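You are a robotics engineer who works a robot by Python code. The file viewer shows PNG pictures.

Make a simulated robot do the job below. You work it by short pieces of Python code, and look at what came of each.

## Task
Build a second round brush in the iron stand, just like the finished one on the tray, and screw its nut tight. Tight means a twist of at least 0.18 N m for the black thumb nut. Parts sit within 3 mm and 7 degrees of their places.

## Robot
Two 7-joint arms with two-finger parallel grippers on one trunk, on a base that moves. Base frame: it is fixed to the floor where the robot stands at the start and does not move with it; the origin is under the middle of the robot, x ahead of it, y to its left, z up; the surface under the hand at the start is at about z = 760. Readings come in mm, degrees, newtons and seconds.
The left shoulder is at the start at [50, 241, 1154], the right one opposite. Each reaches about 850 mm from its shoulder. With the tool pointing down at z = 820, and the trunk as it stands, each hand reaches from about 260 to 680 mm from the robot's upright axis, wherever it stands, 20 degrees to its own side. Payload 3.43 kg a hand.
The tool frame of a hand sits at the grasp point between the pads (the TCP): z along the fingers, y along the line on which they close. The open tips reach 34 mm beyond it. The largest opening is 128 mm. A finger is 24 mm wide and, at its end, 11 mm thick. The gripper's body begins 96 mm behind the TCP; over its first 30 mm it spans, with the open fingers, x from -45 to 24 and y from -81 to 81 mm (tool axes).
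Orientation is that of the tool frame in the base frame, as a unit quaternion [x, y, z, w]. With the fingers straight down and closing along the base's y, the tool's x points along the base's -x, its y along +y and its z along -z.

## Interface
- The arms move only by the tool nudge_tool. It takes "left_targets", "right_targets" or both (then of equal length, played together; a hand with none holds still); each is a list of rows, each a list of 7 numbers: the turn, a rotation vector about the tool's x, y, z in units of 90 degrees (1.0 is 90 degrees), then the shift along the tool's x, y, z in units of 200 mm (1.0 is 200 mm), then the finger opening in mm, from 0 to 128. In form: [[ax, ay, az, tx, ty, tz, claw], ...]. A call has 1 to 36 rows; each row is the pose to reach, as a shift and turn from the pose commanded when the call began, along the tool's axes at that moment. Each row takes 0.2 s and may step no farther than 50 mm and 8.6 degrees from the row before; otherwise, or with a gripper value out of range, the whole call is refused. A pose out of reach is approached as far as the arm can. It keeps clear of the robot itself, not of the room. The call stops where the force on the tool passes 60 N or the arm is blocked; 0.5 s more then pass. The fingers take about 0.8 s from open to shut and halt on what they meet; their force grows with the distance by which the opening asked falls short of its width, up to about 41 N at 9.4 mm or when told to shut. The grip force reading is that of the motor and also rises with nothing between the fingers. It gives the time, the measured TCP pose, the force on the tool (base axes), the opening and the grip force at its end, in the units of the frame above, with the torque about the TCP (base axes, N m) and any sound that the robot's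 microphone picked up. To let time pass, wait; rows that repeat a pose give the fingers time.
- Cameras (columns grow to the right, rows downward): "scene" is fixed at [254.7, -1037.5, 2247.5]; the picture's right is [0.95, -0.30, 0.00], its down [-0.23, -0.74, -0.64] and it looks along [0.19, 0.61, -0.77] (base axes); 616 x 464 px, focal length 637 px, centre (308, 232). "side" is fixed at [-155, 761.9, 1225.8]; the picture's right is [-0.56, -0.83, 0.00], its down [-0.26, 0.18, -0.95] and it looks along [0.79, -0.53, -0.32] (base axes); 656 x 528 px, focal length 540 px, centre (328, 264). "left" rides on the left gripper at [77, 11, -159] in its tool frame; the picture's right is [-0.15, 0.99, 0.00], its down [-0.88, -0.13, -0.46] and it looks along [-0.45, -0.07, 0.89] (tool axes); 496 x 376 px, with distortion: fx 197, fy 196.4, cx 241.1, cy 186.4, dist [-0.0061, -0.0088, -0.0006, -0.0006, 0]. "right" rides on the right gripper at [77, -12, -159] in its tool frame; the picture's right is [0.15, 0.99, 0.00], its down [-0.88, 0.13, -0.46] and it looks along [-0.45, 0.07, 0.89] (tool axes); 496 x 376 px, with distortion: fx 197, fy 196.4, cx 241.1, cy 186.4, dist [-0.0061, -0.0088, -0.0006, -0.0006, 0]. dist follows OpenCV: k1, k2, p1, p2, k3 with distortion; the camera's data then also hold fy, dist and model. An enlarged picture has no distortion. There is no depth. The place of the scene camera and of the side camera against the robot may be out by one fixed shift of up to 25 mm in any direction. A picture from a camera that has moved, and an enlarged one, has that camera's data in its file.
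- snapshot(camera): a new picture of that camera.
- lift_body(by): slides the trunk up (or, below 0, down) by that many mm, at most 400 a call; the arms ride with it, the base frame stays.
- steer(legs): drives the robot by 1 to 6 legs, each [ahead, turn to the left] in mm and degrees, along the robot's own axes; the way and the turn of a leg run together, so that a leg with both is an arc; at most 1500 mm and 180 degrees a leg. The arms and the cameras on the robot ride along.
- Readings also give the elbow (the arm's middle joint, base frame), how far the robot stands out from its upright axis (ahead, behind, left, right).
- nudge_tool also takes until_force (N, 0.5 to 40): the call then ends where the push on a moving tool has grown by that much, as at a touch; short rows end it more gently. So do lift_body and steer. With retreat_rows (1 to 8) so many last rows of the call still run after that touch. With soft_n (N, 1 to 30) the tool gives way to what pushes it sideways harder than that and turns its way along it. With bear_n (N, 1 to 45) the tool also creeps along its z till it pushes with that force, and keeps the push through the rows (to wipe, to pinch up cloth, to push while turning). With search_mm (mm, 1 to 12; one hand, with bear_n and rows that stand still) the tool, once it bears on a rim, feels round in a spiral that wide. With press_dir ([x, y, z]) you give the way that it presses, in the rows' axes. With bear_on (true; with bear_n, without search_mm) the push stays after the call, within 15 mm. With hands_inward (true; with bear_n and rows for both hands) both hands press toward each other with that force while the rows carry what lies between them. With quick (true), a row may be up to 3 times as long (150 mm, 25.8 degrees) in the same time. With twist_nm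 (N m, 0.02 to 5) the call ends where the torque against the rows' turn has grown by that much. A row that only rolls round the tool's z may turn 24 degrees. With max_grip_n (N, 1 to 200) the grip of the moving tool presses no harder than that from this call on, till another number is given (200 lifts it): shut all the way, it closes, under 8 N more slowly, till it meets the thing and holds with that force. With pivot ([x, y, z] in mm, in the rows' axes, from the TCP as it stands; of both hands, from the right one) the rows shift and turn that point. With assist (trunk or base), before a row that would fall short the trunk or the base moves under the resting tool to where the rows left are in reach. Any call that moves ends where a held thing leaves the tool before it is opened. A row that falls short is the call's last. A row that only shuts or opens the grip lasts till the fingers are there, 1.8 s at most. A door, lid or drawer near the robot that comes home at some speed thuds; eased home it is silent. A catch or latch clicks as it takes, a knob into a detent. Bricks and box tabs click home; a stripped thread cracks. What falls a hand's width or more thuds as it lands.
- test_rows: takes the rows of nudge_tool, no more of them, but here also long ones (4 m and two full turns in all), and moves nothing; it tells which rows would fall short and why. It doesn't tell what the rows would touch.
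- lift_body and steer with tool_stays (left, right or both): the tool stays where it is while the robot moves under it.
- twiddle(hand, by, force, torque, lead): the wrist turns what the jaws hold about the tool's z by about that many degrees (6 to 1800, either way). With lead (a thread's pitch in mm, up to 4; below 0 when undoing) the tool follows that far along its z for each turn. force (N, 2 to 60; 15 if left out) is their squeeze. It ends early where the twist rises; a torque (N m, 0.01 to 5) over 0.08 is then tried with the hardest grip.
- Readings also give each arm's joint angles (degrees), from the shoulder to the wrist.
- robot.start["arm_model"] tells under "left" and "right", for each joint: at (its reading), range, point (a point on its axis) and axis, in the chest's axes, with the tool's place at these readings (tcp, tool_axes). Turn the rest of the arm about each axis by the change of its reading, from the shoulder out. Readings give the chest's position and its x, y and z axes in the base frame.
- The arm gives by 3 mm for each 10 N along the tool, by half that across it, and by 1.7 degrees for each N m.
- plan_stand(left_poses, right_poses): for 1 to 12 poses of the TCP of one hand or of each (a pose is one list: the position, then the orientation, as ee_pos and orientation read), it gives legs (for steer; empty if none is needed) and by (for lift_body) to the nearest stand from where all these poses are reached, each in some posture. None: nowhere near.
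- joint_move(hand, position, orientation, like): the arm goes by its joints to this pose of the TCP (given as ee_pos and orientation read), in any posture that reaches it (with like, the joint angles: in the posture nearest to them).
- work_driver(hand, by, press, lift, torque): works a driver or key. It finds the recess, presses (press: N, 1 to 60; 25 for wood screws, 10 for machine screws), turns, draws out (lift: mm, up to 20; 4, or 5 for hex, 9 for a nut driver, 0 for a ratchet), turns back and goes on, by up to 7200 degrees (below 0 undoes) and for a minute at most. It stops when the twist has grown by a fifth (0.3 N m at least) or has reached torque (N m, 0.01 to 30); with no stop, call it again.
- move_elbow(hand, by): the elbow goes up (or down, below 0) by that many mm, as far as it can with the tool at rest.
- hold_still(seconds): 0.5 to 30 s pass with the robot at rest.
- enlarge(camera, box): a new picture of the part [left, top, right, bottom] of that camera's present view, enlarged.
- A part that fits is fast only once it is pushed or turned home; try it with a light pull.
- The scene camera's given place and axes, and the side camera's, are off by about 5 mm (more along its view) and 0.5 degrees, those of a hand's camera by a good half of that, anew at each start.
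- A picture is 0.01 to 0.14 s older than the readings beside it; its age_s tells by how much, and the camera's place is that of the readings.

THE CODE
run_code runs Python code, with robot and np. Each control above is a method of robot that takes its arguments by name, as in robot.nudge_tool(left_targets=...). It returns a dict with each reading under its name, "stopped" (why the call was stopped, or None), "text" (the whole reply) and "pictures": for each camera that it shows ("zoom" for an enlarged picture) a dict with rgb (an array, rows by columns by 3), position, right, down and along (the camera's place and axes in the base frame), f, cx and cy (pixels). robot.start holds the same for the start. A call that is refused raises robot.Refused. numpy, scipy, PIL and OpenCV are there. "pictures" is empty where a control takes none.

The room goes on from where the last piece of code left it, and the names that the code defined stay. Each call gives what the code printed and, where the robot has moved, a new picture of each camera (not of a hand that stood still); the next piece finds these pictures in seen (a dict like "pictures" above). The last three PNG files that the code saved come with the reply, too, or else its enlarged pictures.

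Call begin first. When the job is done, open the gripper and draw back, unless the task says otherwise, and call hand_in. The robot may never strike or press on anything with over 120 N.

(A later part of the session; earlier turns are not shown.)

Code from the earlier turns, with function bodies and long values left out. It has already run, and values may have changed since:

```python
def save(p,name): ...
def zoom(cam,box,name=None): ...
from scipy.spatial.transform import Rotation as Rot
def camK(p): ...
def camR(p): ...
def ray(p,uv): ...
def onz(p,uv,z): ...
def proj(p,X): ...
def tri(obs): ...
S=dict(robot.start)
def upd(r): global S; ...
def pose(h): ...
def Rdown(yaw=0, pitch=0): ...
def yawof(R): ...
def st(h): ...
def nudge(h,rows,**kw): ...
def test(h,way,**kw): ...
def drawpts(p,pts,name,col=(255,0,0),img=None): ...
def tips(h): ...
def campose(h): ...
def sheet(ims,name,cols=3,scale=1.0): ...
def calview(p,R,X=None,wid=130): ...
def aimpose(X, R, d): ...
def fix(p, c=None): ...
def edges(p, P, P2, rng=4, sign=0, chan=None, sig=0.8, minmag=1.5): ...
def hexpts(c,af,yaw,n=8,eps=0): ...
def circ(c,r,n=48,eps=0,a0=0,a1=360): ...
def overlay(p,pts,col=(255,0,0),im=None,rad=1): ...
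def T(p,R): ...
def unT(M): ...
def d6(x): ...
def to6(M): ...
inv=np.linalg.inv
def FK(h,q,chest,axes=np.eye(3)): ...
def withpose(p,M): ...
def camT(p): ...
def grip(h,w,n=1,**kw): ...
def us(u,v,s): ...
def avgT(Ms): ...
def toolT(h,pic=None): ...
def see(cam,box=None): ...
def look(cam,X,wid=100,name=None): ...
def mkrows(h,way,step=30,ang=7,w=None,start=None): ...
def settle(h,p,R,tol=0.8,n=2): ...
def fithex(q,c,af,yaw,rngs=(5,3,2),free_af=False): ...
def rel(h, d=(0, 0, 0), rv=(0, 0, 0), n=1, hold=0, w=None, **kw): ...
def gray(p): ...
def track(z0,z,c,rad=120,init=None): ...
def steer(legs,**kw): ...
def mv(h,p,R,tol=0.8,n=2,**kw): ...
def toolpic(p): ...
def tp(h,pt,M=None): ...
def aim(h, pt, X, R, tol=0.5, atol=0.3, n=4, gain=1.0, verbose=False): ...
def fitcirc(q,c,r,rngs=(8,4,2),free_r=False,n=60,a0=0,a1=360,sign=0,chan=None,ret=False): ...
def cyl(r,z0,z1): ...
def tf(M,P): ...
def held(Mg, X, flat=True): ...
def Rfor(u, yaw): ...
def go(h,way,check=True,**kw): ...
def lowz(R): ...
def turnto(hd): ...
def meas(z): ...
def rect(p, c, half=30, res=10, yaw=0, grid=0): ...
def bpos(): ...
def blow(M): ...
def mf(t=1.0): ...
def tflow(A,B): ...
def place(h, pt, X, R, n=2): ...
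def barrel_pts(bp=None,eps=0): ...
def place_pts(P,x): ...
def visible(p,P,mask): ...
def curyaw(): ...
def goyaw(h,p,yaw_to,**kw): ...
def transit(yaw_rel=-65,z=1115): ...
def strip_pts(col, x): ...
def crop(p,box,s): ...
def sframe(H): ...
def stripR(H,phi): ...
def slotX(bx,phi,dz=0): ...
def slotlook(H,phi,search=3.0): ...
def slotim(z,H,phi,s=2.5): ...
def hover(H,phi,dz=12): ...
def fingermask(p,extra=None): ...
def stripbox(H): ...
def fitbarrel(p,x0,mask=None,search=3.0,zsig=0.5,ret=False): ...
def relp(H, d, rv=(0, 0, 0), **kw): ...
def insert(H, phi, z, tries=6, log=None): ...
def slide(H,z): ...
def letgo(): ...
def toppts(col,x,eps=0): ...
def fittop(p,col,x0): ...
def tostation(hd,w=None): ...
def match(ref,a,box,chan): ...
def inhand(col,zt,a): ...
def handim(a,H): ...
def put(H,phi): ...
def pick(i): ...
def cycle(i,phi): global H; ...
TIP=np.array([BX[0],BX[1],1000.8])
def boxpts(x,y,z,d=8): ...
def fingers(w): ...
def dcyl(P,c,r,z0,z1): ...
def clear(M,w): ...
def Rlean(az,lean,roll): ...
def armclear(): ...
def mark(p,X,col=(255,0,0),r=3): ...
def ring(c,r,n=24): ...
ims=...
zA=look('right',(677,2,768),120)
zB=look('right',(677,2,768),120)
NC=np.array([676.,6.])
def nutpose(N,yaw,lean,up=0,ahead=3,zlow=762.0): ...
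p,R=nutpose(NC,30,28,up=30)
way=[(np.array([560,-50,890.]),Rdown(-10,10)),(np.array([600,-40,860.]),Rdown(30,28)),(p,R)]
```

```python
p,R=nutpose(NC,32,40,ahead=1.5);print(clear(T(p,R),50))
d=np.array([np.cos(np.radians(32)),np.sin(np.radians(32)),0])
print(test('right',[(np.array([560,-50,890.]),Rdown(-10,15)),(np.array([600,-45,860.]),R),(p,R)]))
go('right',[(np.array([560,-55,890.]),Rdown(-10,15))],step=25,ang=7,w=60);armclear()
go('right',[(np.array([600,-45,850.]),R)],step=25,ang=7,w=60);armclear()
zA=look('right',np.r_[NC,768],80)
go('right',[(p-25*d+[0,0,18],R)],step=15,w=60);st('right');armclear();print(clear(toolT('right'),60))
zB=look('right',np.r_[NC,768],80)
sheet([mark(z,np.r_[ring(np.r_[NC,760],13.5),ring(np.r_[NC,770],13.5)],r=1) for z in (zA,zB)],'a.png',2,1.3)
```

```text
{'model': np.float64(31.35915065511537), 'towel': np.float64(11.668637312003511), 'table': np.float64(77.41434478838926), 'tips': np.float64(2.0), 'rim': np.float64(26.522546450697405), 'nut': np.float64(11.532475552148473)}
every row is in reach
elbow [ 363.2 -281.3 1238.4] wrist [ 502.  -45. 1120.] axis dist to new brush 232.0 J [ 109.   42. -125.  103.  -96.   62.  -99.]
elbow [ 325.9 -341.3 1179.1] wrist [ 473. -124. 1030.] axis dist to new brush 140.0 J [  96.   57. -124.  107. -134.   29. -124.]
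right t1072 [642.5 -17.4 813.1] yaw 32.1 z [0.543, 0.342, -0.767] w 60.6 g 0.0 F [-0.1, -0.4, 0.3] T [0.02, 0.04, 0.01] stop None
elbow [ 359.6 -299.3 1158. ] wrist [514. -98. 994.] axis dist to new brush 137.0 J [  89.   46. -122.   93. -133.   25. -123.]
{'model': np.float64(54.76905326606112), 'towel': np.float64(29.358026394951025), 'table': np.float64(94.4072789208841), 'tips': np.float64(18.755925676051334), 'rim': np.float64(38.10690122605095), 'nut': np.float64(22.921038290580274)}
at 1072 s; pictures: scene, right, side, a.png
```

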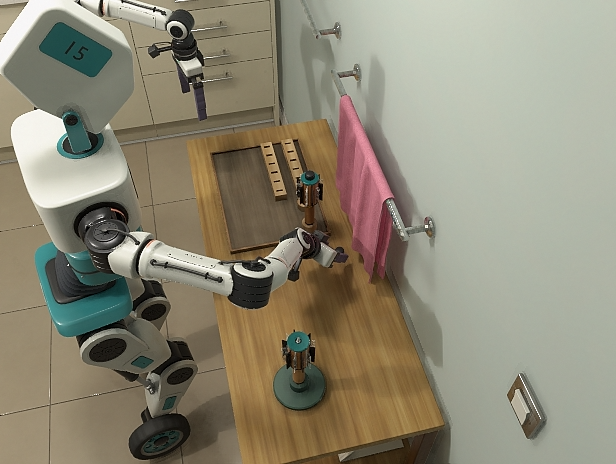

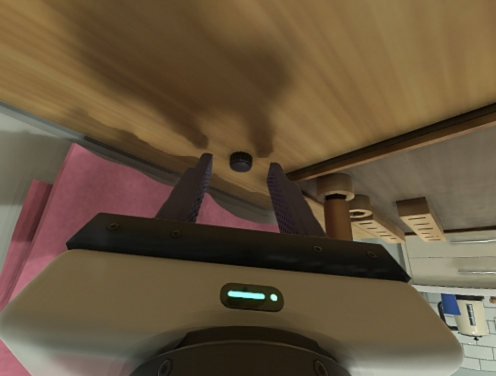

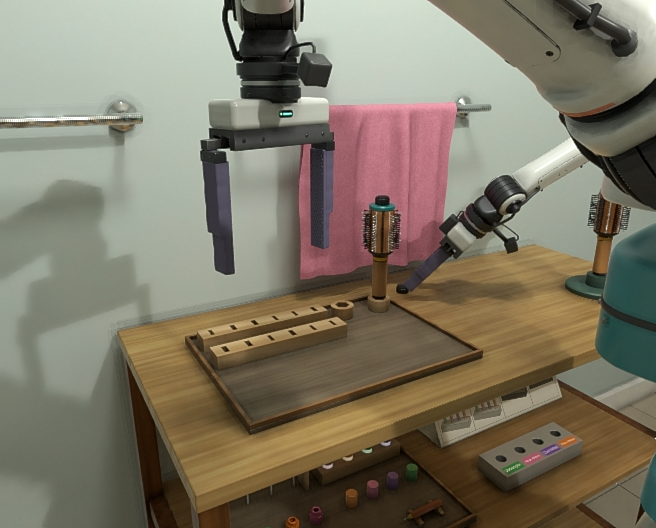

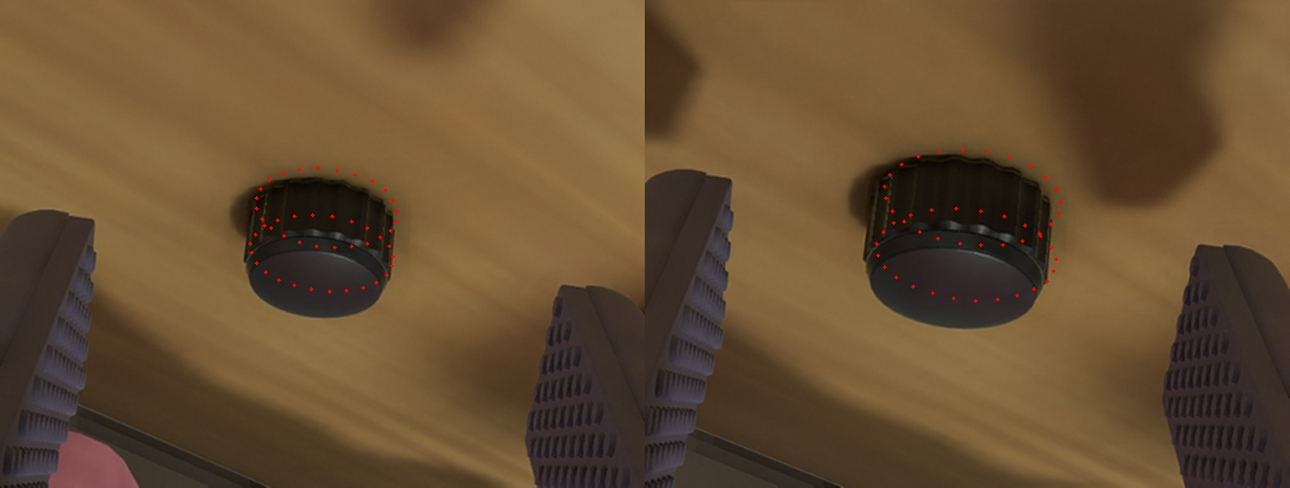

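```python
a=onz(zB,(242,120),760) if False else None
def onz2(p,u,v,z):
    ray=np.array(p['along'])+(u-p['cx'])/p['f']*np.array(p['right'])+(v-p['cy'])/p['f']*np.array(p['down']);o=np.array(p['position'])
    return o+ray*(z-o[2])/ray[2]
e=onz2(zB,242,120,760);l=onz2(zB,221/1.3,258/1.3,771);r_=onz2(zB,405/1.3,262/1.3,771)
print(e,l,r_,np.linalg.norm(l-r_),(l+r_)/2,e+13.5*d)
nrm=np.array([-d[1],d[0],0]);N=e+13.5*d;N=N+nrm*np.dot((l+r_)/2-N,nrm);NC=N[:2];print(NC)
p,R=nutpose(NC,32,40,ahead=1.5,zlow=762.3)
go('right',[(p+[0,0,8],R)],step=8,until_force=4,w=50);st('right')
go('right',[(p,R)],step=3,until_force=4,w=50);st('right');print(clear(toolT('right'),50))
zC=look('right',np.r_[NC,768],80);zD=look('side',np.r_[NC,768],60)
sheet([zC,zD],'a.png',2)
```

```text
[668.04  -2.68 760.  ] [686.27  -5.07 771.  ] [666.49  14.6  771.  ] 27.891727968242154 [676.38   4.76 771.  ] [679.49   4.48 760.  ]
[678.49   6.08]
right t1074 [665.5  -1.2 804.1] yaw 32.1 z [0.543, 0.342, -0.767] w 50.6 g 0.1 F [0.1, -0.2, 0.0] T [-0.02, 0.03, -0.01] stop None
right t1075 [666.2   0.1 797.4] yaw 31.8 z [0.546, 0.339, -0.766] w 50.6 g 0.1 F [0.6, 0.2, -0.5] T [-0.01, 0.02, -0.01] stop None
{'model': np.float64(28.61919944515114), 'towel': np.float64(8.983334878731057), 'table': np.float64(78.50650034775936), 'tips': np.float64(3.105420402405798), 'rim': np.float64(24.897836334146994), 'nut': np.float64(10.389934554169681)}
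at 1075 s; pictures: scene, right, side, a.png
```

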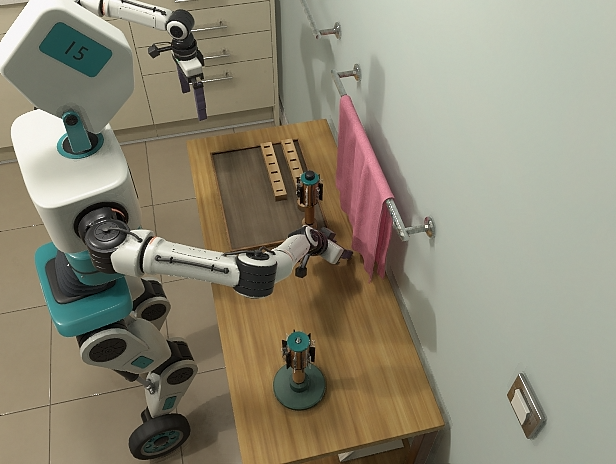

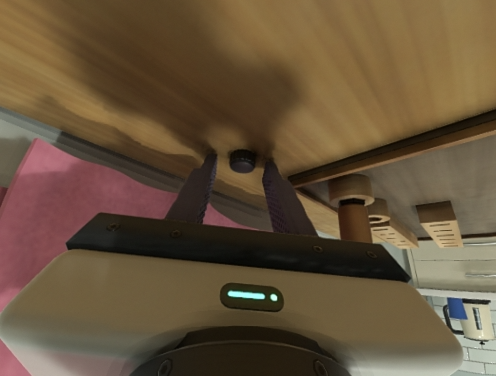

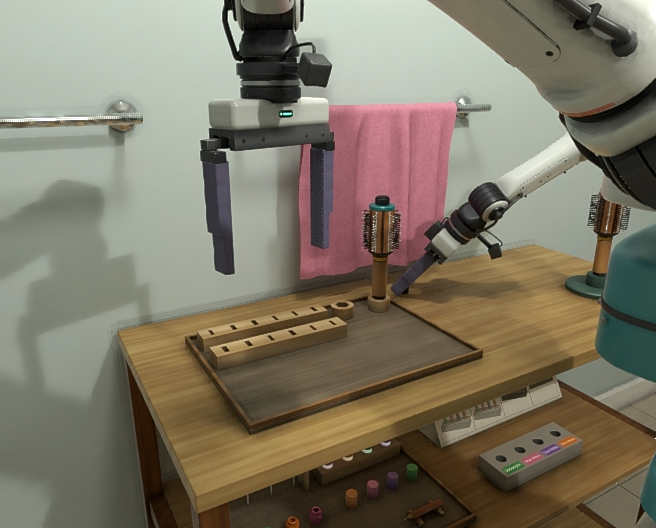

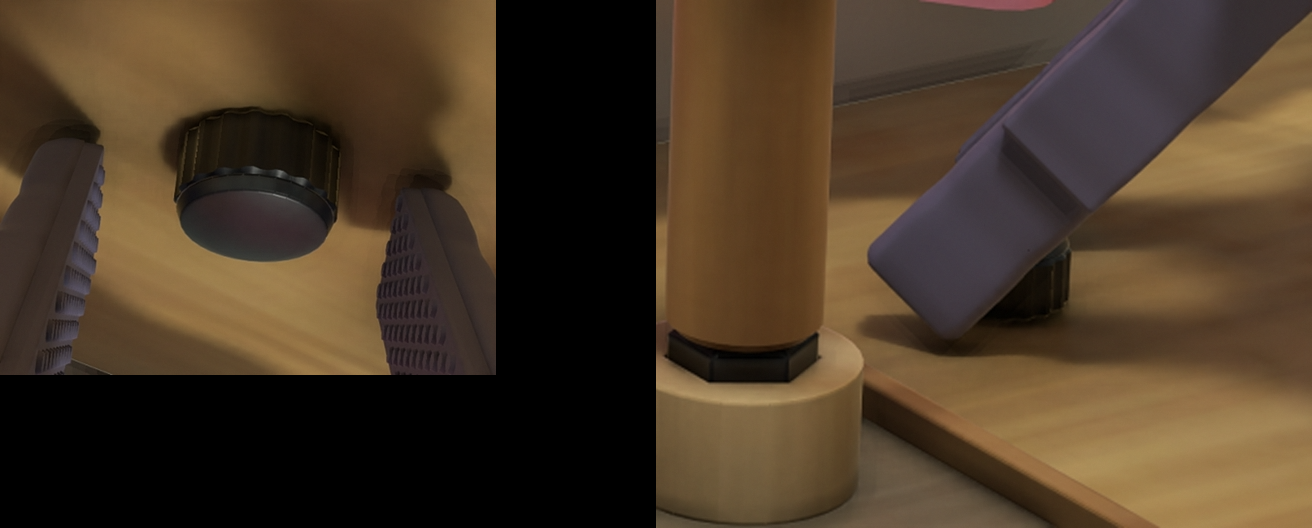

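```python
grip('right',0,2,max_grip_n=15);st('right')
rel('right',-8*d+[0,0,10],n=4);st('right')
zC=look('right',tf(toolT('right'),np.array([[8,0,27.]]))[0],80);zD=look('side',np.r_[NC,778],60)
sheet([zC,zD],'a.png',2)
```

```text
right t1078 [666.2   0.1 797.3] yaw 31.7 z [0.547, 0.338, -0.766] w 27.3 g 12.6 F [0.3, -0.3, 0.3] T [0.01, -0.02, 0.01] stop None
right t1079 [659.4  -7.3 806.5] yaw 31.6 z [0.547, 0.337, -0.766] w 27.3 g 12.4 F [-0.4, -0.2, 0.4] T [-0.02, -0.02, 0.02] stop None
at 1079 s; pictures: scene, right, side, a.png
```

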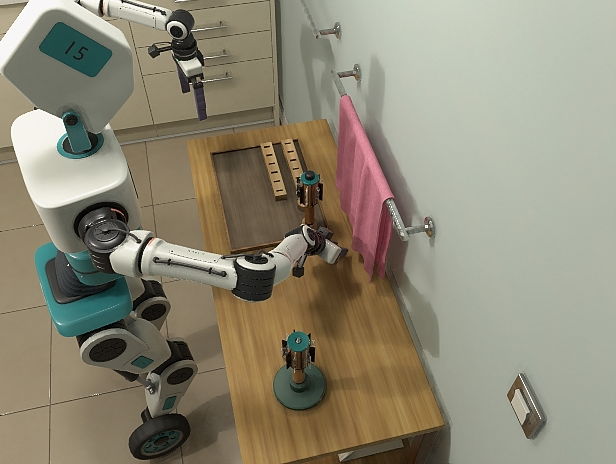

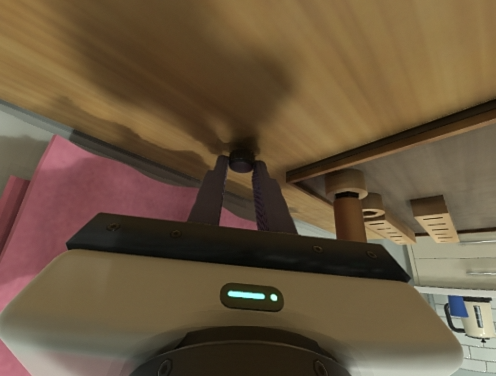

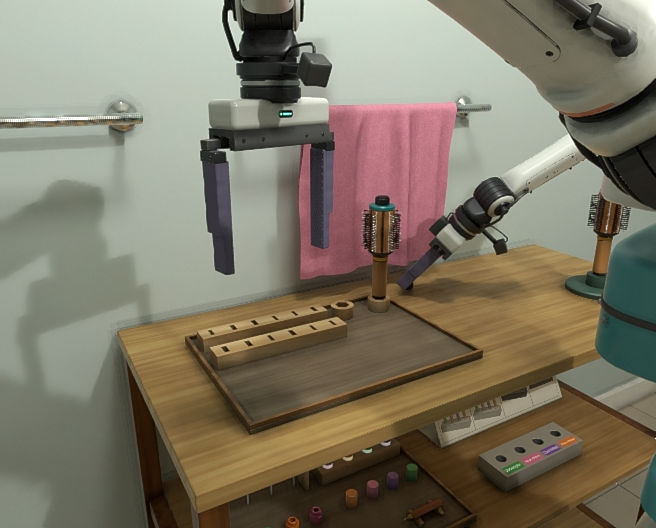

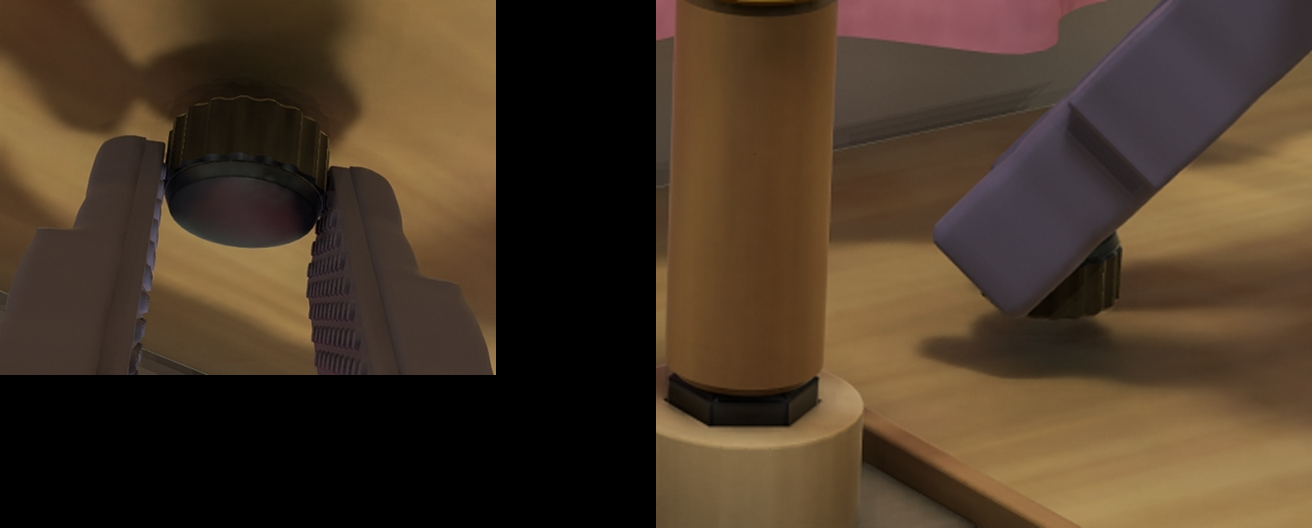

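```python
p0,R0=pose('right')
R1=Rot.from_euler('z',-12,degrees=True)*R0
go('right',[(np.array([620,-35,812.]),R0)],step=15);armclear()
go('right',[(np.array([572,-45,808.]),R1)],step=15);armclear();st('right')
rel('right',(0,0,-14),n=14,until_force=2.5);st('right');print(mf(0.6))
zC=look('right',tf(toolT('right'),np.array([[8,0,27.]]))[0],80);zD=look('side',tf(toolT('right'),np.array([[8,0,27.]]))[0],60)
sheet([zC,zD],'a.png',2)
```

```text
elbow [ 342.8 -319.8 1152.2] wrist [ 491. -113.  993.] axis dist to new brush 125.0 J [  88.   52. -120.   99. -138.   28. -121.]
elbow [ 321.1 -340.3 1128.3] wrist [429. -98. 985.] axis dist to new brush 122.0 J [  79.   57. -113.  112. -155.   44. -101.]
right t1081 [572.4 -46.2 804.5] yaw 19.8 z [0.606, 0.22, -0.765] w 27.3 g 11.9 F [-0.9, 0.3, 0.2] T [0.02, 0.02, 0.01] stop None
right t1084 [572.4 -45.7 795.3] yaw 19.9 z [0.605, 0.22, -0.765] w 27.3 g 12.4 F [0.3, 0.3, 0.6] T [-0.02, 0.01, 0.0] stop stopped in row 13 (right hand): the force on the tool changed by as much as was asked; the commanded pose now lies on the row's line, as far along as the tool got
[-0.04  0.29  0.49]
at 1085 s; pictures: scene, right, side, a.png
```

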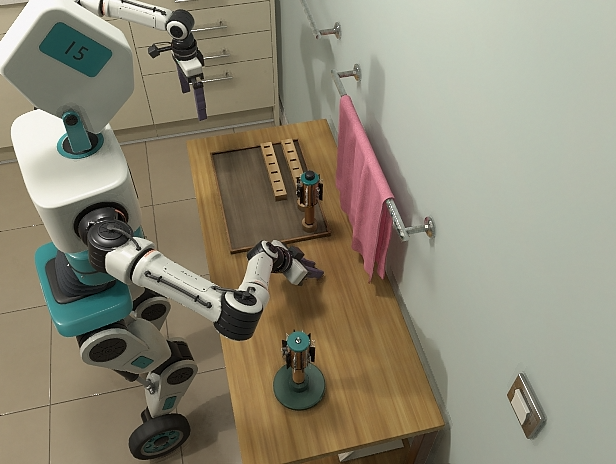

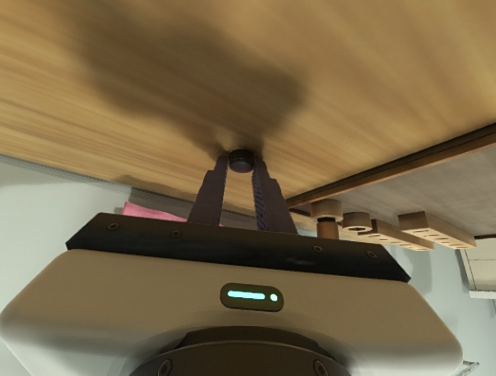

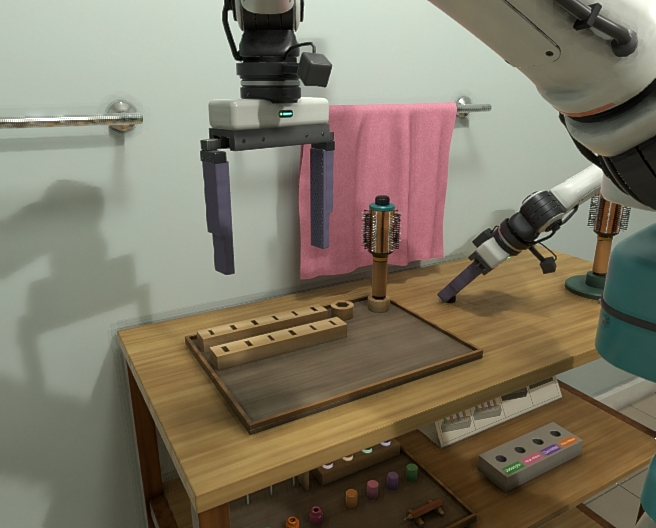

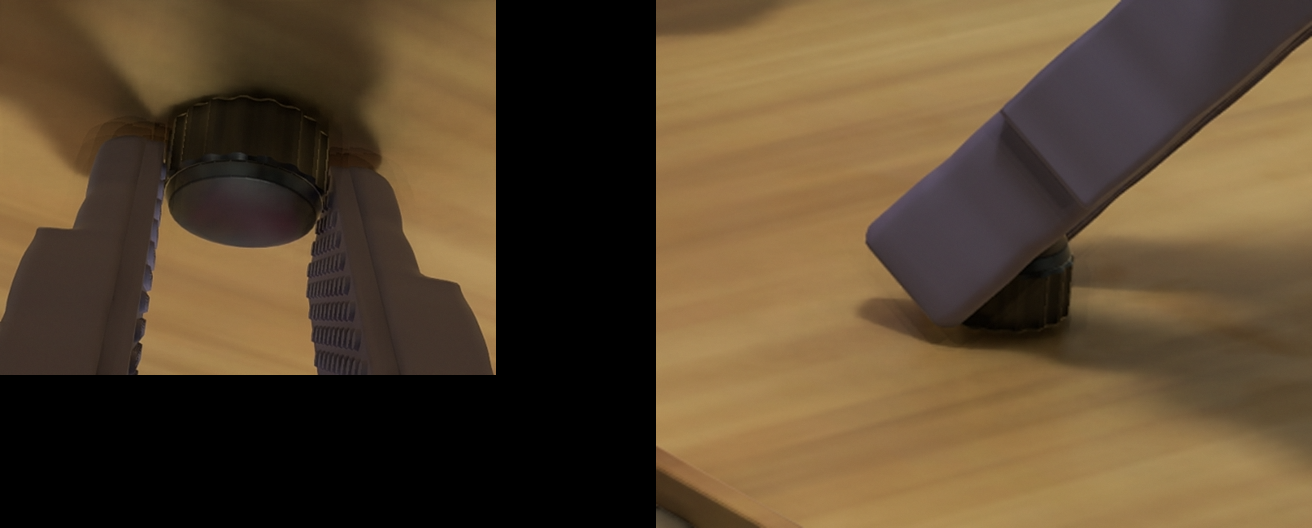

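```python
Mn=toolT('right');N0=tf(Mn,np.array([[12,0,34.]]))[0];print(N0)
grip('right',56,2);rel('right',(0,0,35),n=4)
NC=N0[:2]+1.0*np.array([0.94,0.34])
go('right',[(np.r_[NC,835],Rdown(0))],step=15,ang=6,w=56);armclear();st('right')
zA=look('right',np.r_[NC,768],70)
go('right',[(np.r_[NC,835],Rdown(-60))],step=15,ang=8,w=56);armclear();st('right');print(clear(toolT('right'),56))
zB=look('right',np.r_[NC,768],70)
sheet([mark(z,np.r_[ring(np.r_[NC,760],13.8),ring(np.r_[NC,775],12.5)],r=1) for z in (zA,zB)],'a.png',2,1.3)
```

```text
[584.21 -41.78 761.85]
elbow [ 388.7 -250.9 1162. ] wrist [ 585.  -43. 1068.] axis dist to new brush 178.0 J [  89.   37. -108.   78.  -87.   72. -130.]
right t1090 [584.7 -43.  832. ] yaw -0.1 z [0.0, 0.0, -1.0] w 55.9 g 0.1 F [-0.4, -0.2, 0.5] T [-0.02, -0.02, -0.04] stop None
elbow [ 389.3 -249.7 1165.3] wrist [ 584.  -41. 1071.] axis dist to new brush 182.0 J [  89.   36. -109.   78.  -87.   71.  -70.]
right t1092 [584.3 -41.1 835.2] yaw -59.9 z [0.0, 0.0, -1.0] w 55.9 g 0.0 F [-0.2, -0.6, 1.0] T [0.01, 0.03, -0.04] stop None
{'model': np.float64(57.496306617174554), 'towel': np.float64(43.60985642945229), 'table': np.float64(170.86615045581755), 'tips': np.float64(40.891826789947345), 'rim': np.float64(79.56375466414201), 'nut': np.float64(28.15343511071978)}
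at 1092 s; pictures: scene, right, side, a.png
```

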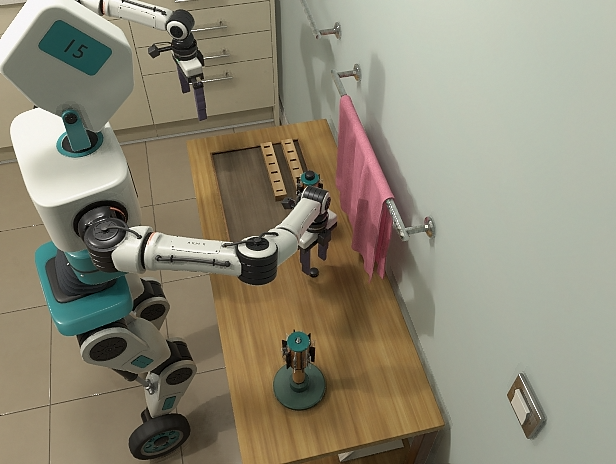

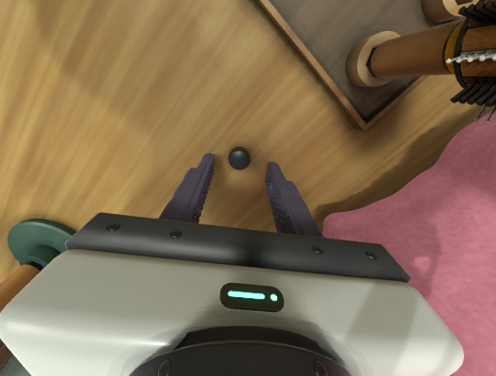

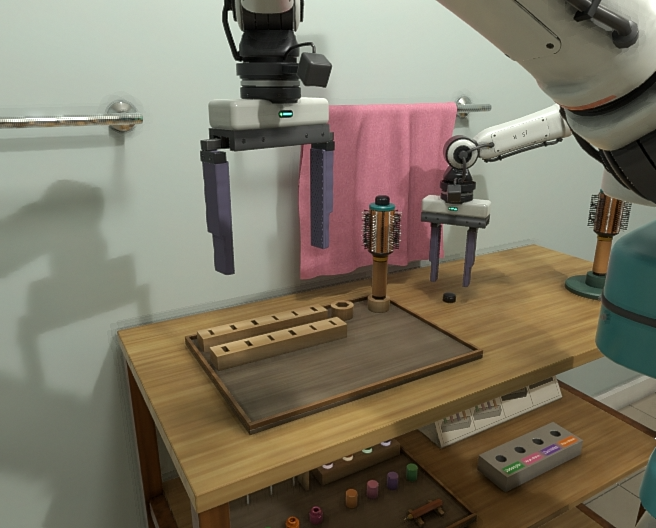

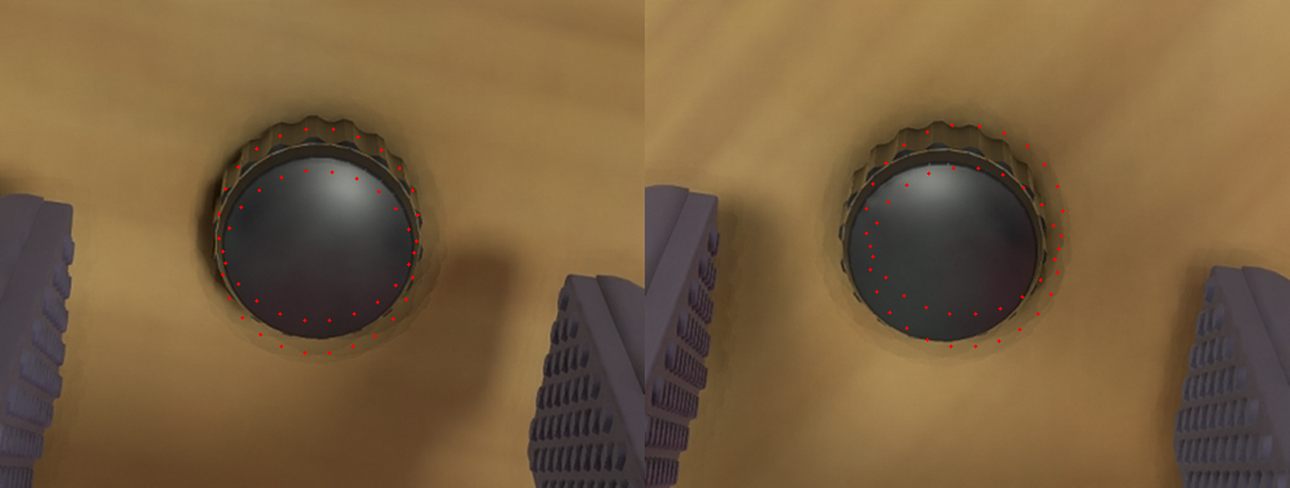

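```python
cA=(318/1.3,247/1.3);cB=((942-645)/1.3,252/1.3)
def tri2(ps,uvs):
    A=np.zeros((3,3));b=np.zeros(3)
    for p,uv in zip(ps,uvs):
        o,dd=ray(p,uv);dd=dd/np.linalg.norm(dd);Pm=np.eye(3)-np.outer(dd,dd);A+=Pm;b+=Pm@o
    return np.linalg.solve(A,b)
print(tri2([zA,zB],[cA,cB]))
for zz in (773,774.5,776):
    print(zz,[ (np.round(f[0],2),round(f[1],2),round(f[2],2)) for f in [fitcirc(z,onz(z,c,zz),12.2,free_r=True,rngs=(4,3,2)) for z,c in ((zA,cA),(zB,cB))]])
```

```text
[581.89 -41.82 777.6 ]
773 [(array([584.09, -41.66, 773.  ]), np.float64(12.39), 0.44), (array([583.01, -43.37, 773.  ]), np.float64(12.42), 0.3)]
774.5 [(array([583.57, -41.74, 774.5 ]), np.float64(12.31), 0.44), (array([582.69, -42.94, 774.5 ]), np.float64(12.34), 0.3)]
776 [(array([583.05, -41.82, 776.  ]), np.float64(12.23), 0.44), (array([582.37, -42.51, 776.  ]), np.float64(12.26), 0.3)]
at 1092 s; pictures: none, as the robot has not moved
```

```python
NC=np.array([582.9,-42.3])
print(clear(T(np.r_[NC,797.5],Rdown(-70)),40),clear(T(np.r_[NC,797.5],Rdown(20)),40))
go('right',[(np.r_[NC,822],Rdown(20))],step=15,ang=8,w=42);st('right');armclear()
go('right',[(np.r_[NC,797.5],Rdown(20))],step=5,until_force=4,w=42);st('right')
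go('right',[(np.r_[NC,797.5],Rdown(20))],step=5,w=42,hold=1);st('right')
grip('right',0,2,max_grip_n=10);st('right')
zA=look('right',np.r_[NC,768],70)
grip('right',42,2)
rows=[[0,0,k/6,0,0,0,42] for k in range(1,7)]
nudge('right',rows+[rows[-1]]);st('right')
zB=look('right',np.r_[NC,768],70)
def axisring(z,zt,r):
    M=z['M'];c=tf(M,np.array([[0,0,zt]]))[0];return c
for z in (zA,zB):
    f=fitcirc(z,np.r_[NC,775],12.3,free_r=True,rngs=(10,6,3,2));print(f, tf(inv(z['M']),f[0][None]))
sheet([mark(z,np.r_[ring(np.r_[z['M'][:2,3],775],12.3)],r=1) for z in (zA,zB)],'a.png',2,1.3)
```

```text
{'model': np.float64(40.80026257479287), 'towel': np.float64(44.18103908712715), 'table': np.float64(133.5), 'tips': np.float64(3.5), 'rim': np.float64(90.02692310419368), 'nut': np.float64(6.50000000000005)} {'model': np.float64(34.86598517644198), 'towel': np.float64(62.92874870521473), 'table': np.float64(133.5), 'tips': np.float64(3.5), 'rim': np.float64(74.48743869022745), 'nut': np.float64(6.500000000000007)}
right t1096 [583.8 -42.8 823.9] yaw 19.9 z [-0.003, 0.004, -1.0] w 44.0 g 0.1 F [-0.5, 0.3, -0.1] T [0.0, 0.0, 0.0] stop None
elbow [ 386.5 -247.4 1157.7] wrist [ 584.  -44. 1060.] axis dist to new brush 176.0 J [  87.   36. -107.   77.  -88.   71. -150.]
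right t1098 [582.3 -40.5 796.9] yaw 19.8 z [0.003, -0.008, -1.0] w 42.3 g 0.0 F [0.5, 0.6, -0.8] T [0.03, -0.02, -0.03] stop None
right t1099 [583.5 -43.4 798.8] yaw 20.0 z [-0.0, 0.002, -1.0] w 42.3 g 0.1 F [-0.5, 0.0, -0.2] T [-0.01, -0.03, -0.01] stop None
right t1100 [583.4 -43.6 798.8] yaw 20.0 z [-0.0, 0.002, -1.0] w 27.2 g 10.7 F [1.0, 0.7, 0.5] T [0.02, -0.01, 0.02] stop None
right t1103 [584.  -43.7 797.1] yaw -69.8 z [0.0, -0.003, -1.0] w 42.2 g 0.1 F [-0.4, -0.4, -0.7] T [-0.01, 0.01, 0.0] stop None
(array([583.4 , -42.66, 775.  ]), np.float64(12.288102847995928), 0.5593083744665333, 59) [[-0.3  -0.03 23.58]]
(array([583.34, -42.47, 775.  ]), np.float64(13.175047874371124), 0.5120629799893199, 55) [[ 1.73  0.05 21.99]]
at 1103 s; pictures: scene, right, side, a.png
```

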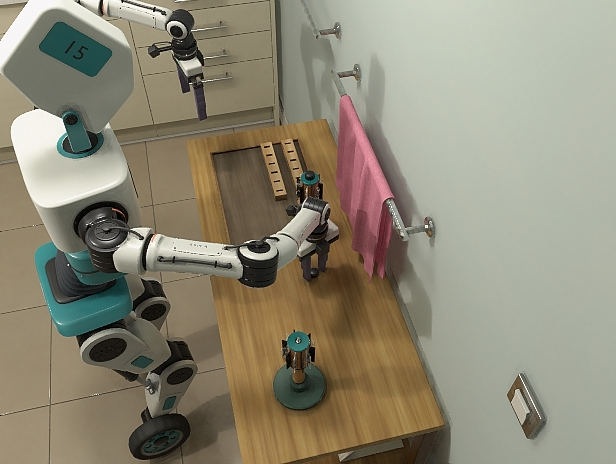

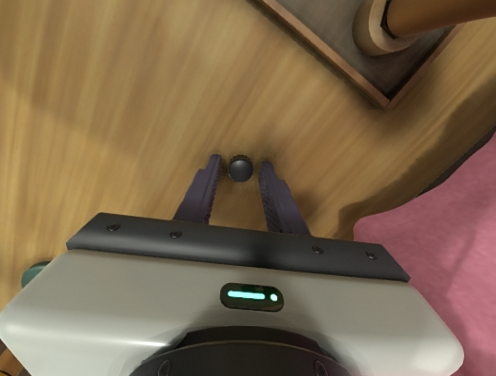

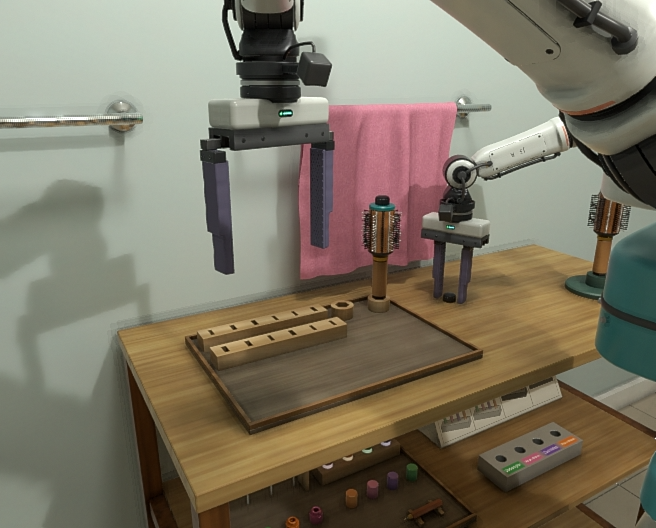

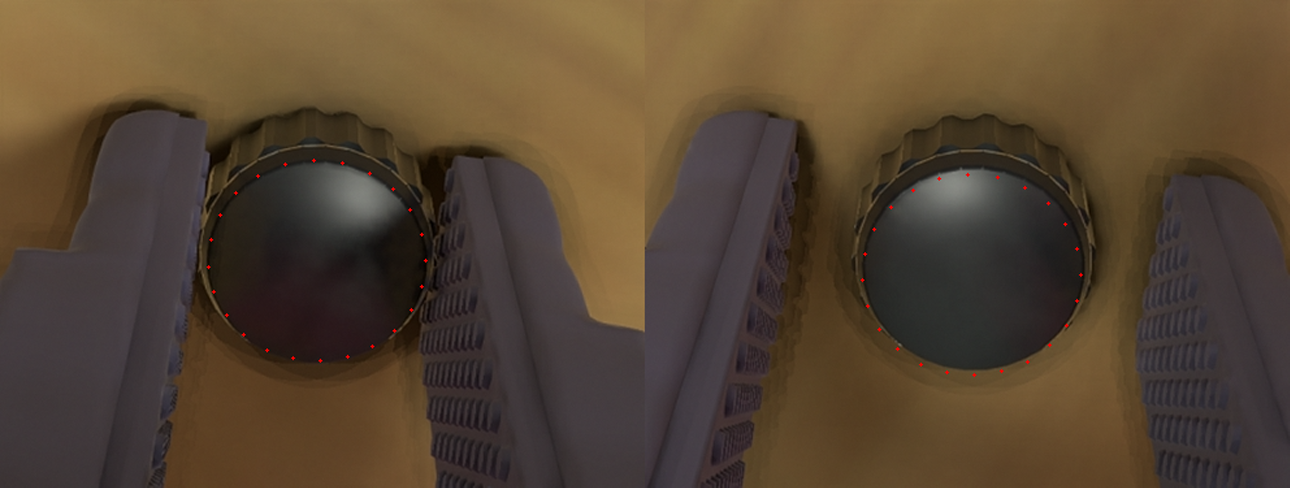

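```python
grip('right',0,2,max_grip_n=20);st('right');Mg=toolT('right');zg=pose('right')[0][2]
zA=look('right',np.r_[NC,768],70)
rel('right',(-10,-10,60),n=5);st('right')
zB=look('right',tf(toolT('right'),np.array([[0,0,28.]]))[0],70)
zC=look('side',tf(toolT('right'),np.array([[0,0,28.]]))[0],50)
zt=zg-775
def tring(z,zt,r,c=(0,0)): return tf(z['M'],ring((c[0],c[1],zt),r))
sheet([mark(z,tring(z,zt,12.3),r=1) for z in (zA,zB)]+[zC],'a.png',3,1.0);print(zg)
```

```text
right t1105 [583.9 -43.8 796.8] yaw -69.8 z [0.0, -0.003, -1.0] w 27.2 g 18.9 F [-1.0, -0.1, 0.4] T [-0.01, -0.04, -0.01] stop None
right t1106 [574.7 -54.2 857.6] yaw -69.8 z [-0.003, 0.002, -1.0] w 27.2 g 17.8 F [0.4, 0.3, 0.8] T [0.02, -0.01, -0.02] stop None
796.8
at 1106 s; pictures: scene, right, side, a.png
```

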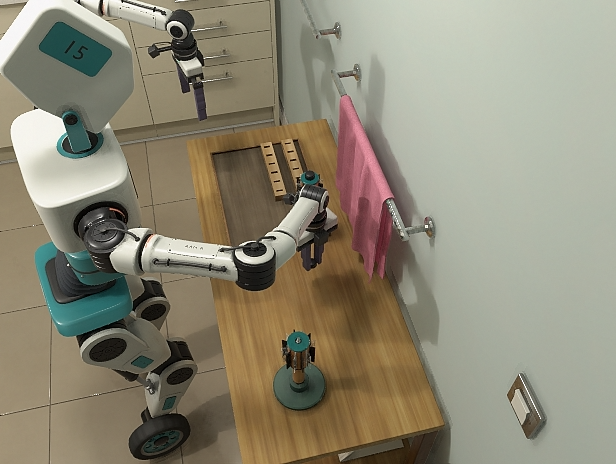

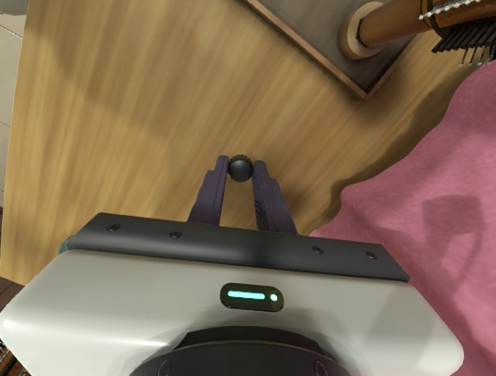

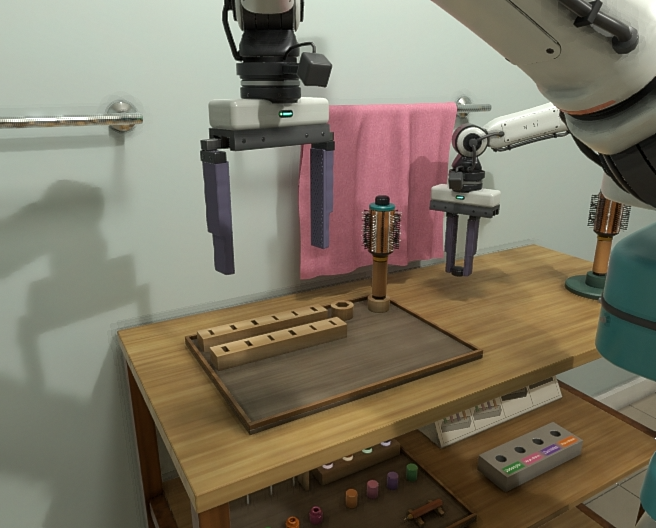

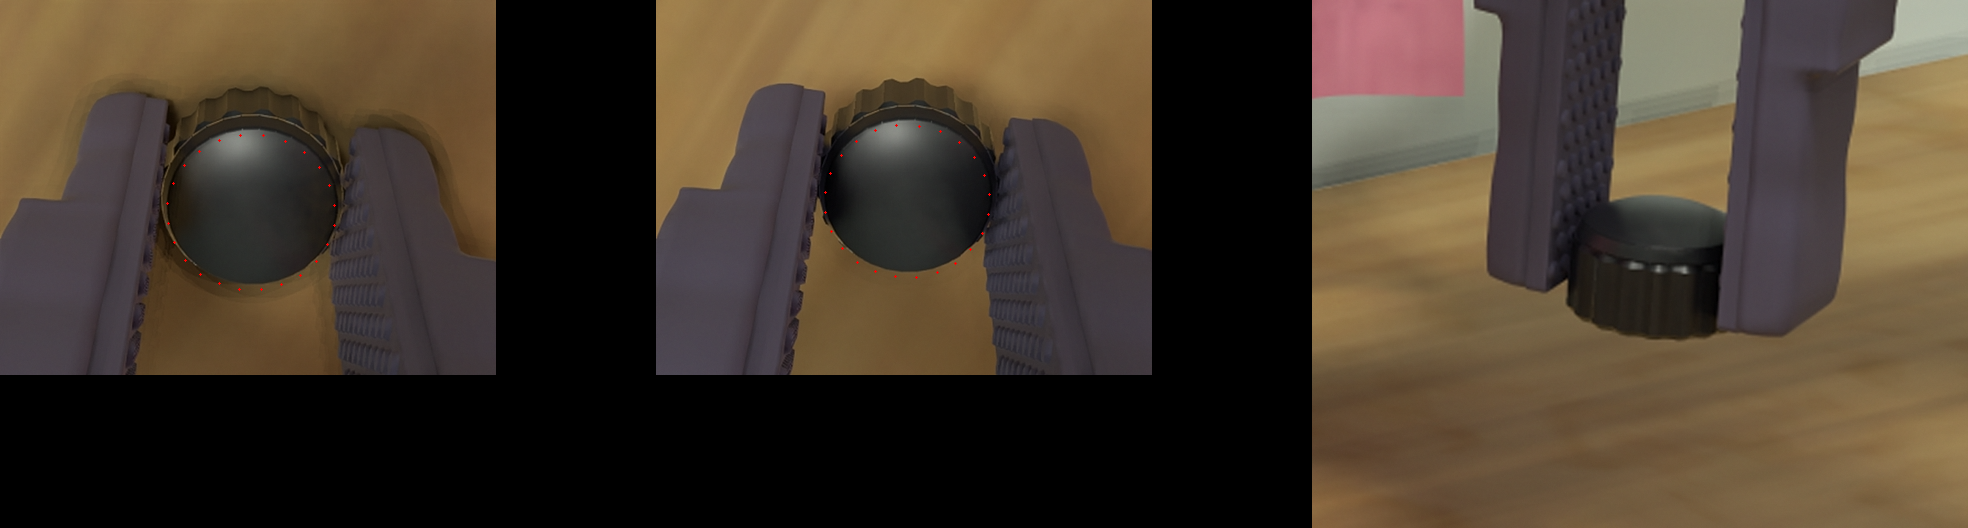

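```python
go('right',[(np.array([540,-90,900.]),Rdown(-70))],step=25)
r=upd(robot.lift_body(by=1222-S['chest position'][2]));st('right');print(S['trunk travel left (down, up)'])
way=[(np.array([520,-120,1085.]),Rdown(-70)),(np.array([455,-320,1085.]),Rdown(-70))]
print(test('right',way))
go('right',way,step=30);st('right');armclear()
zA=look('right',TIP,90);save(mark(zA,[TIP],r=2),'a.png')
```

```text
right t1108 [540.8 -90.1 944.9] yaw -69.8 z [0.001, 0.002, -1.0] w 27.2 g 18.2 F [-0.7, -0.6, -0.3] T [-0.04, -0.01, 0.03] stop None
[-397.0, 4.0]
every row is in reach
right t1112 [ 453.5 -318.5 1086.4] yaw -70.3 z [0.0, -0.003, -1.0] w 27.2 g 17.9 F [-0.4, -0.7, 0.1] T [-0.03, 0.0, 0.0] stop None
elbow [ 183.9 -423.9 1235.7] wrist [ 453. -318. 1322.] axis dist to new brush 291.0 J [114.  88. -97. 103. -85. 106. -84.]
at 1111 s; pictures: scene, right, left, side, a.png
```

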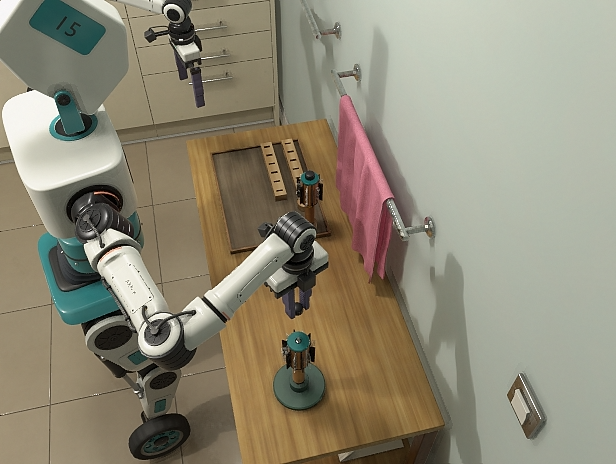

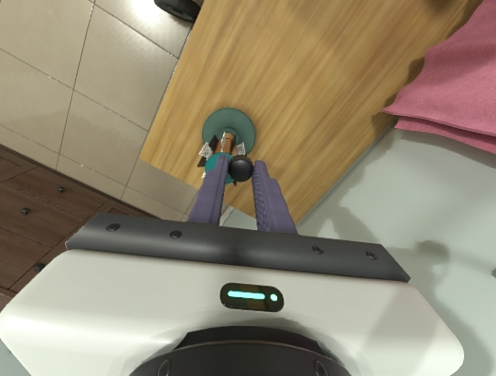

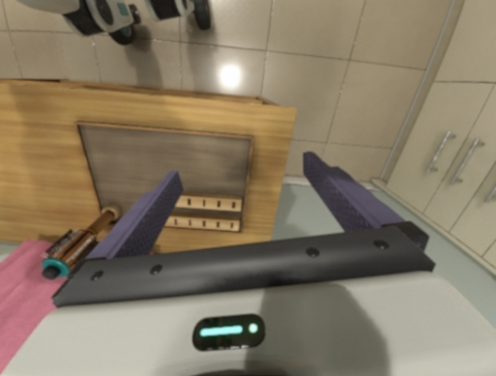

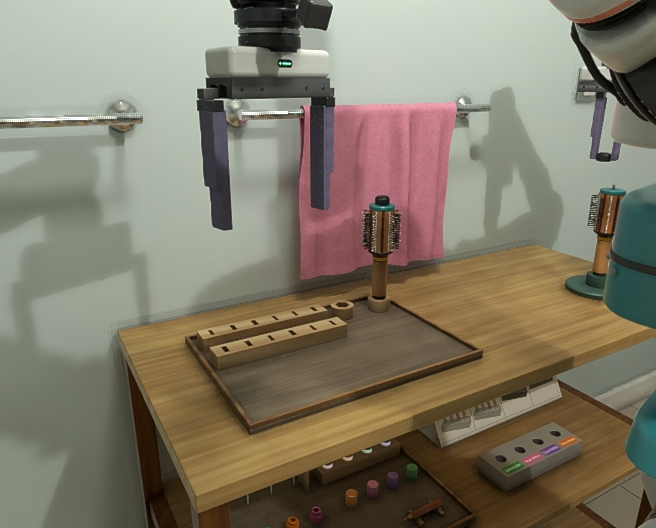

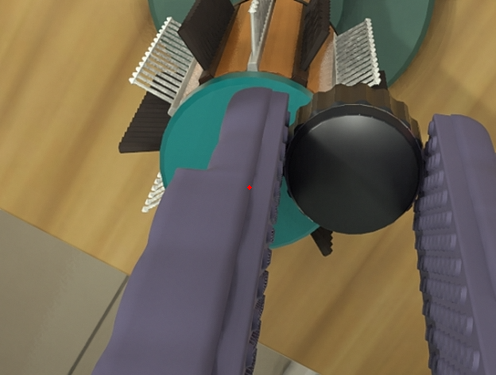

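```python
Z=[]
for yaw in (-160,-70):
    R=Rdown(yaw);p=np.r_[TIP[:2],1056]-R.apply([22,0,0])
    go('right',[(p+[0,0,8],R)],step=15,ang=8)
    go('right',[(p,R)],step=5,hold=1);st('right')
    Z.append(look('right',TIP-[0,0,8],84))
sheet([mark(z,np.r_[[TIP],ring((443.3,-357.5,987.5),24)],r=1) for z in Z],'a.png',2,1.5)
```

```text
right t1115 [ 420.8 -364.  1054.8] yaw -160.1 z [-0.002, 0.002, -1.0] w 27.2 g 18.3 F [0.1, 0.6, -0.8] T [-0.03, -0.01, 0.0] stop None
right t1119 [ 450.2 -377.4 1056.1] yaw -70.0 z [0.001, 0.004, -1.0] w 27.2 g 17.9 F [0.5, -0.1, 0.4] T [0.01, 0.01, 0.0] stop None
at 1119 s; pictures: scene, right, side, a.png
```

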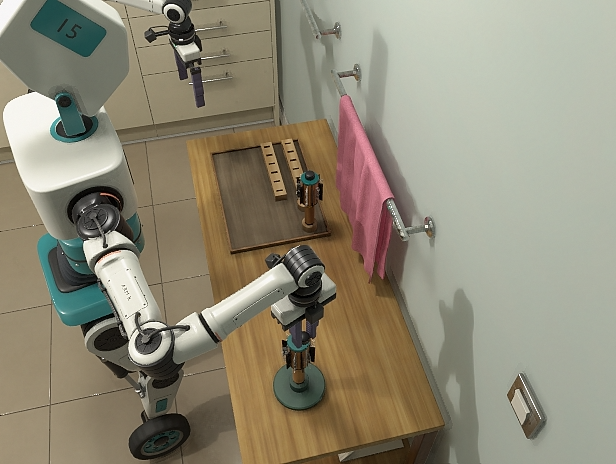

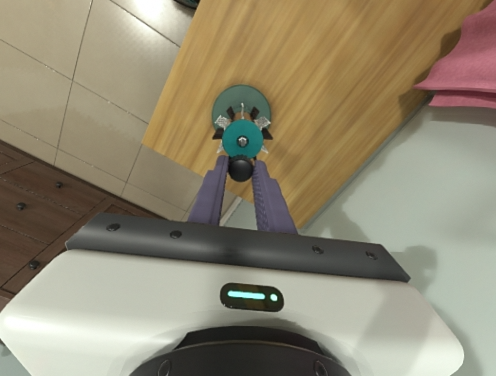

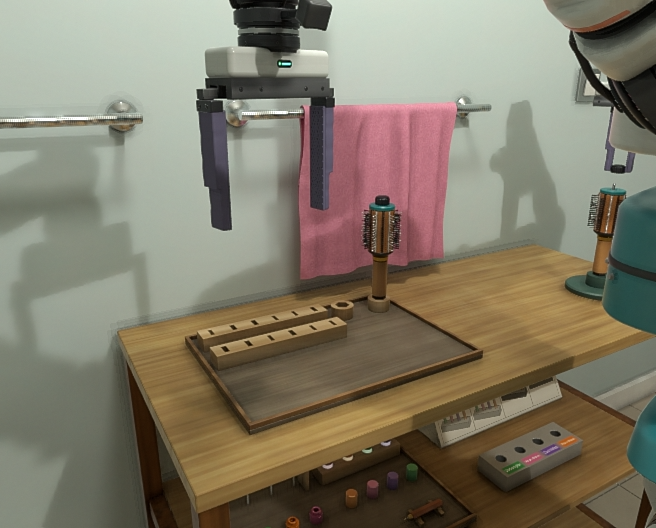

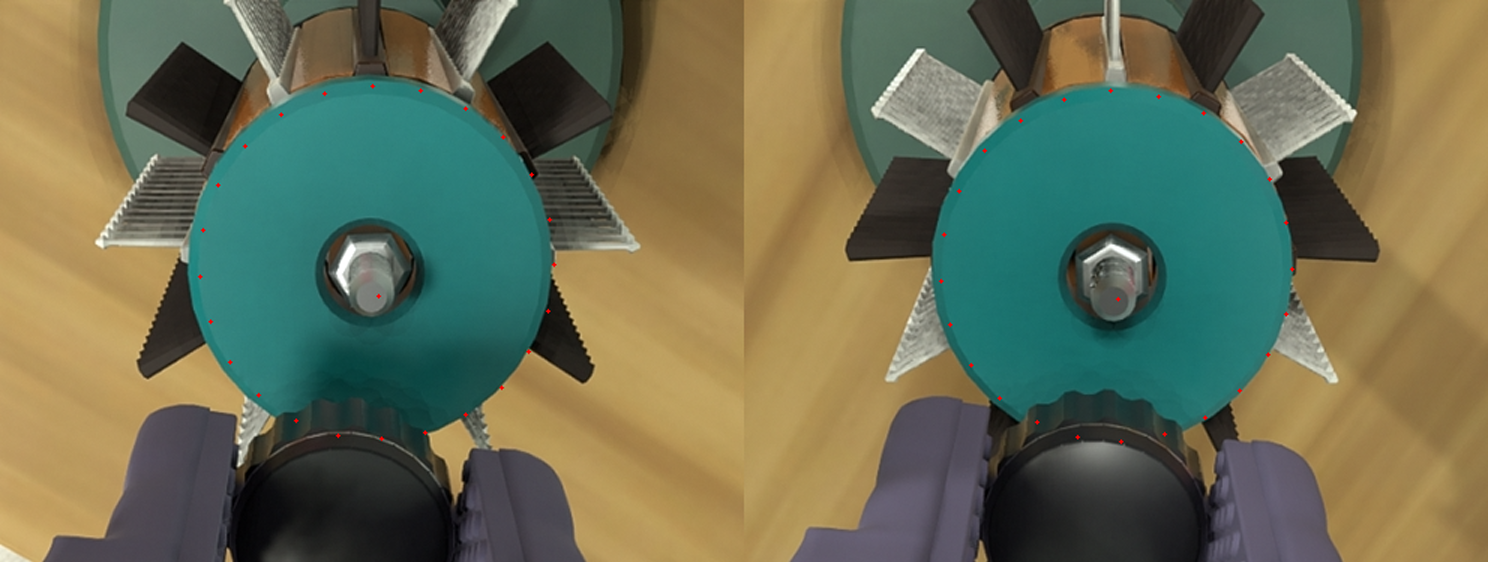

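```python
X1=onz(Z[0],(372/1.5,295/1.5),1000.8);X2=onz(Z[1],(369/1.5,299/1.5),1000.8);print(X1,X2,tri([(Z[0],(372/1.5,295/1.5)),(Z[1],(369/1.5,299/1.5))]))
print(tf(inv(Z[1]['M']),X2[None]))
TIP2=(X1+2*X2)/3
NB=np.array([0.6,0,36.8]);R=Rdown(-70)
p=TIP2+[0,0,5]-R.apply(NB)
go('right',[(p+[0,0,6],R)],step=6)
go('right',[(p,R)],step=3,hold=1);st('right');print(tf(toolT('right'),NB[None])-TIP2)
zA=look('right',TIP-[0,0,8],84);zB=look('side',TIP,40);zC=look('scene',TIP,50)
f=fitcirc(zA,np.array([443,-357.5,987.5]),24.3,free_r=True,rngs=(8,4,2),a0=40,a1=180);print(f)
sheet([mark(zA,ring(f[0],f[1]),r=1),zB,zC],'a.png',3,1.0)
```

```text
[ 442.99 -356.8  1000.8 ] [ 442.86 -357.72 1000.8 ] (array([ 442.92, -357.2 , 1001.08]), [0.46, 0.46])
[[20.82 -0.48 55.53]]
right t1121 [ 443.6 -360.3 1043.1] yaw -70.2 z [-0.004, -0.002, -1.0] w 27.2 g 18.1 F [-0.8, 0.7, 0.3] T [0.0, -0.03, -0.03] stop None
[[ 0.48 -2.31  4.63]]
(array([ 443.1 , -355.65,  987.5 ]), np.float64(23.886936637027073), 0.7234068697930728, 56)
at 1121 s; pictures: scene, right, side, a.png
```

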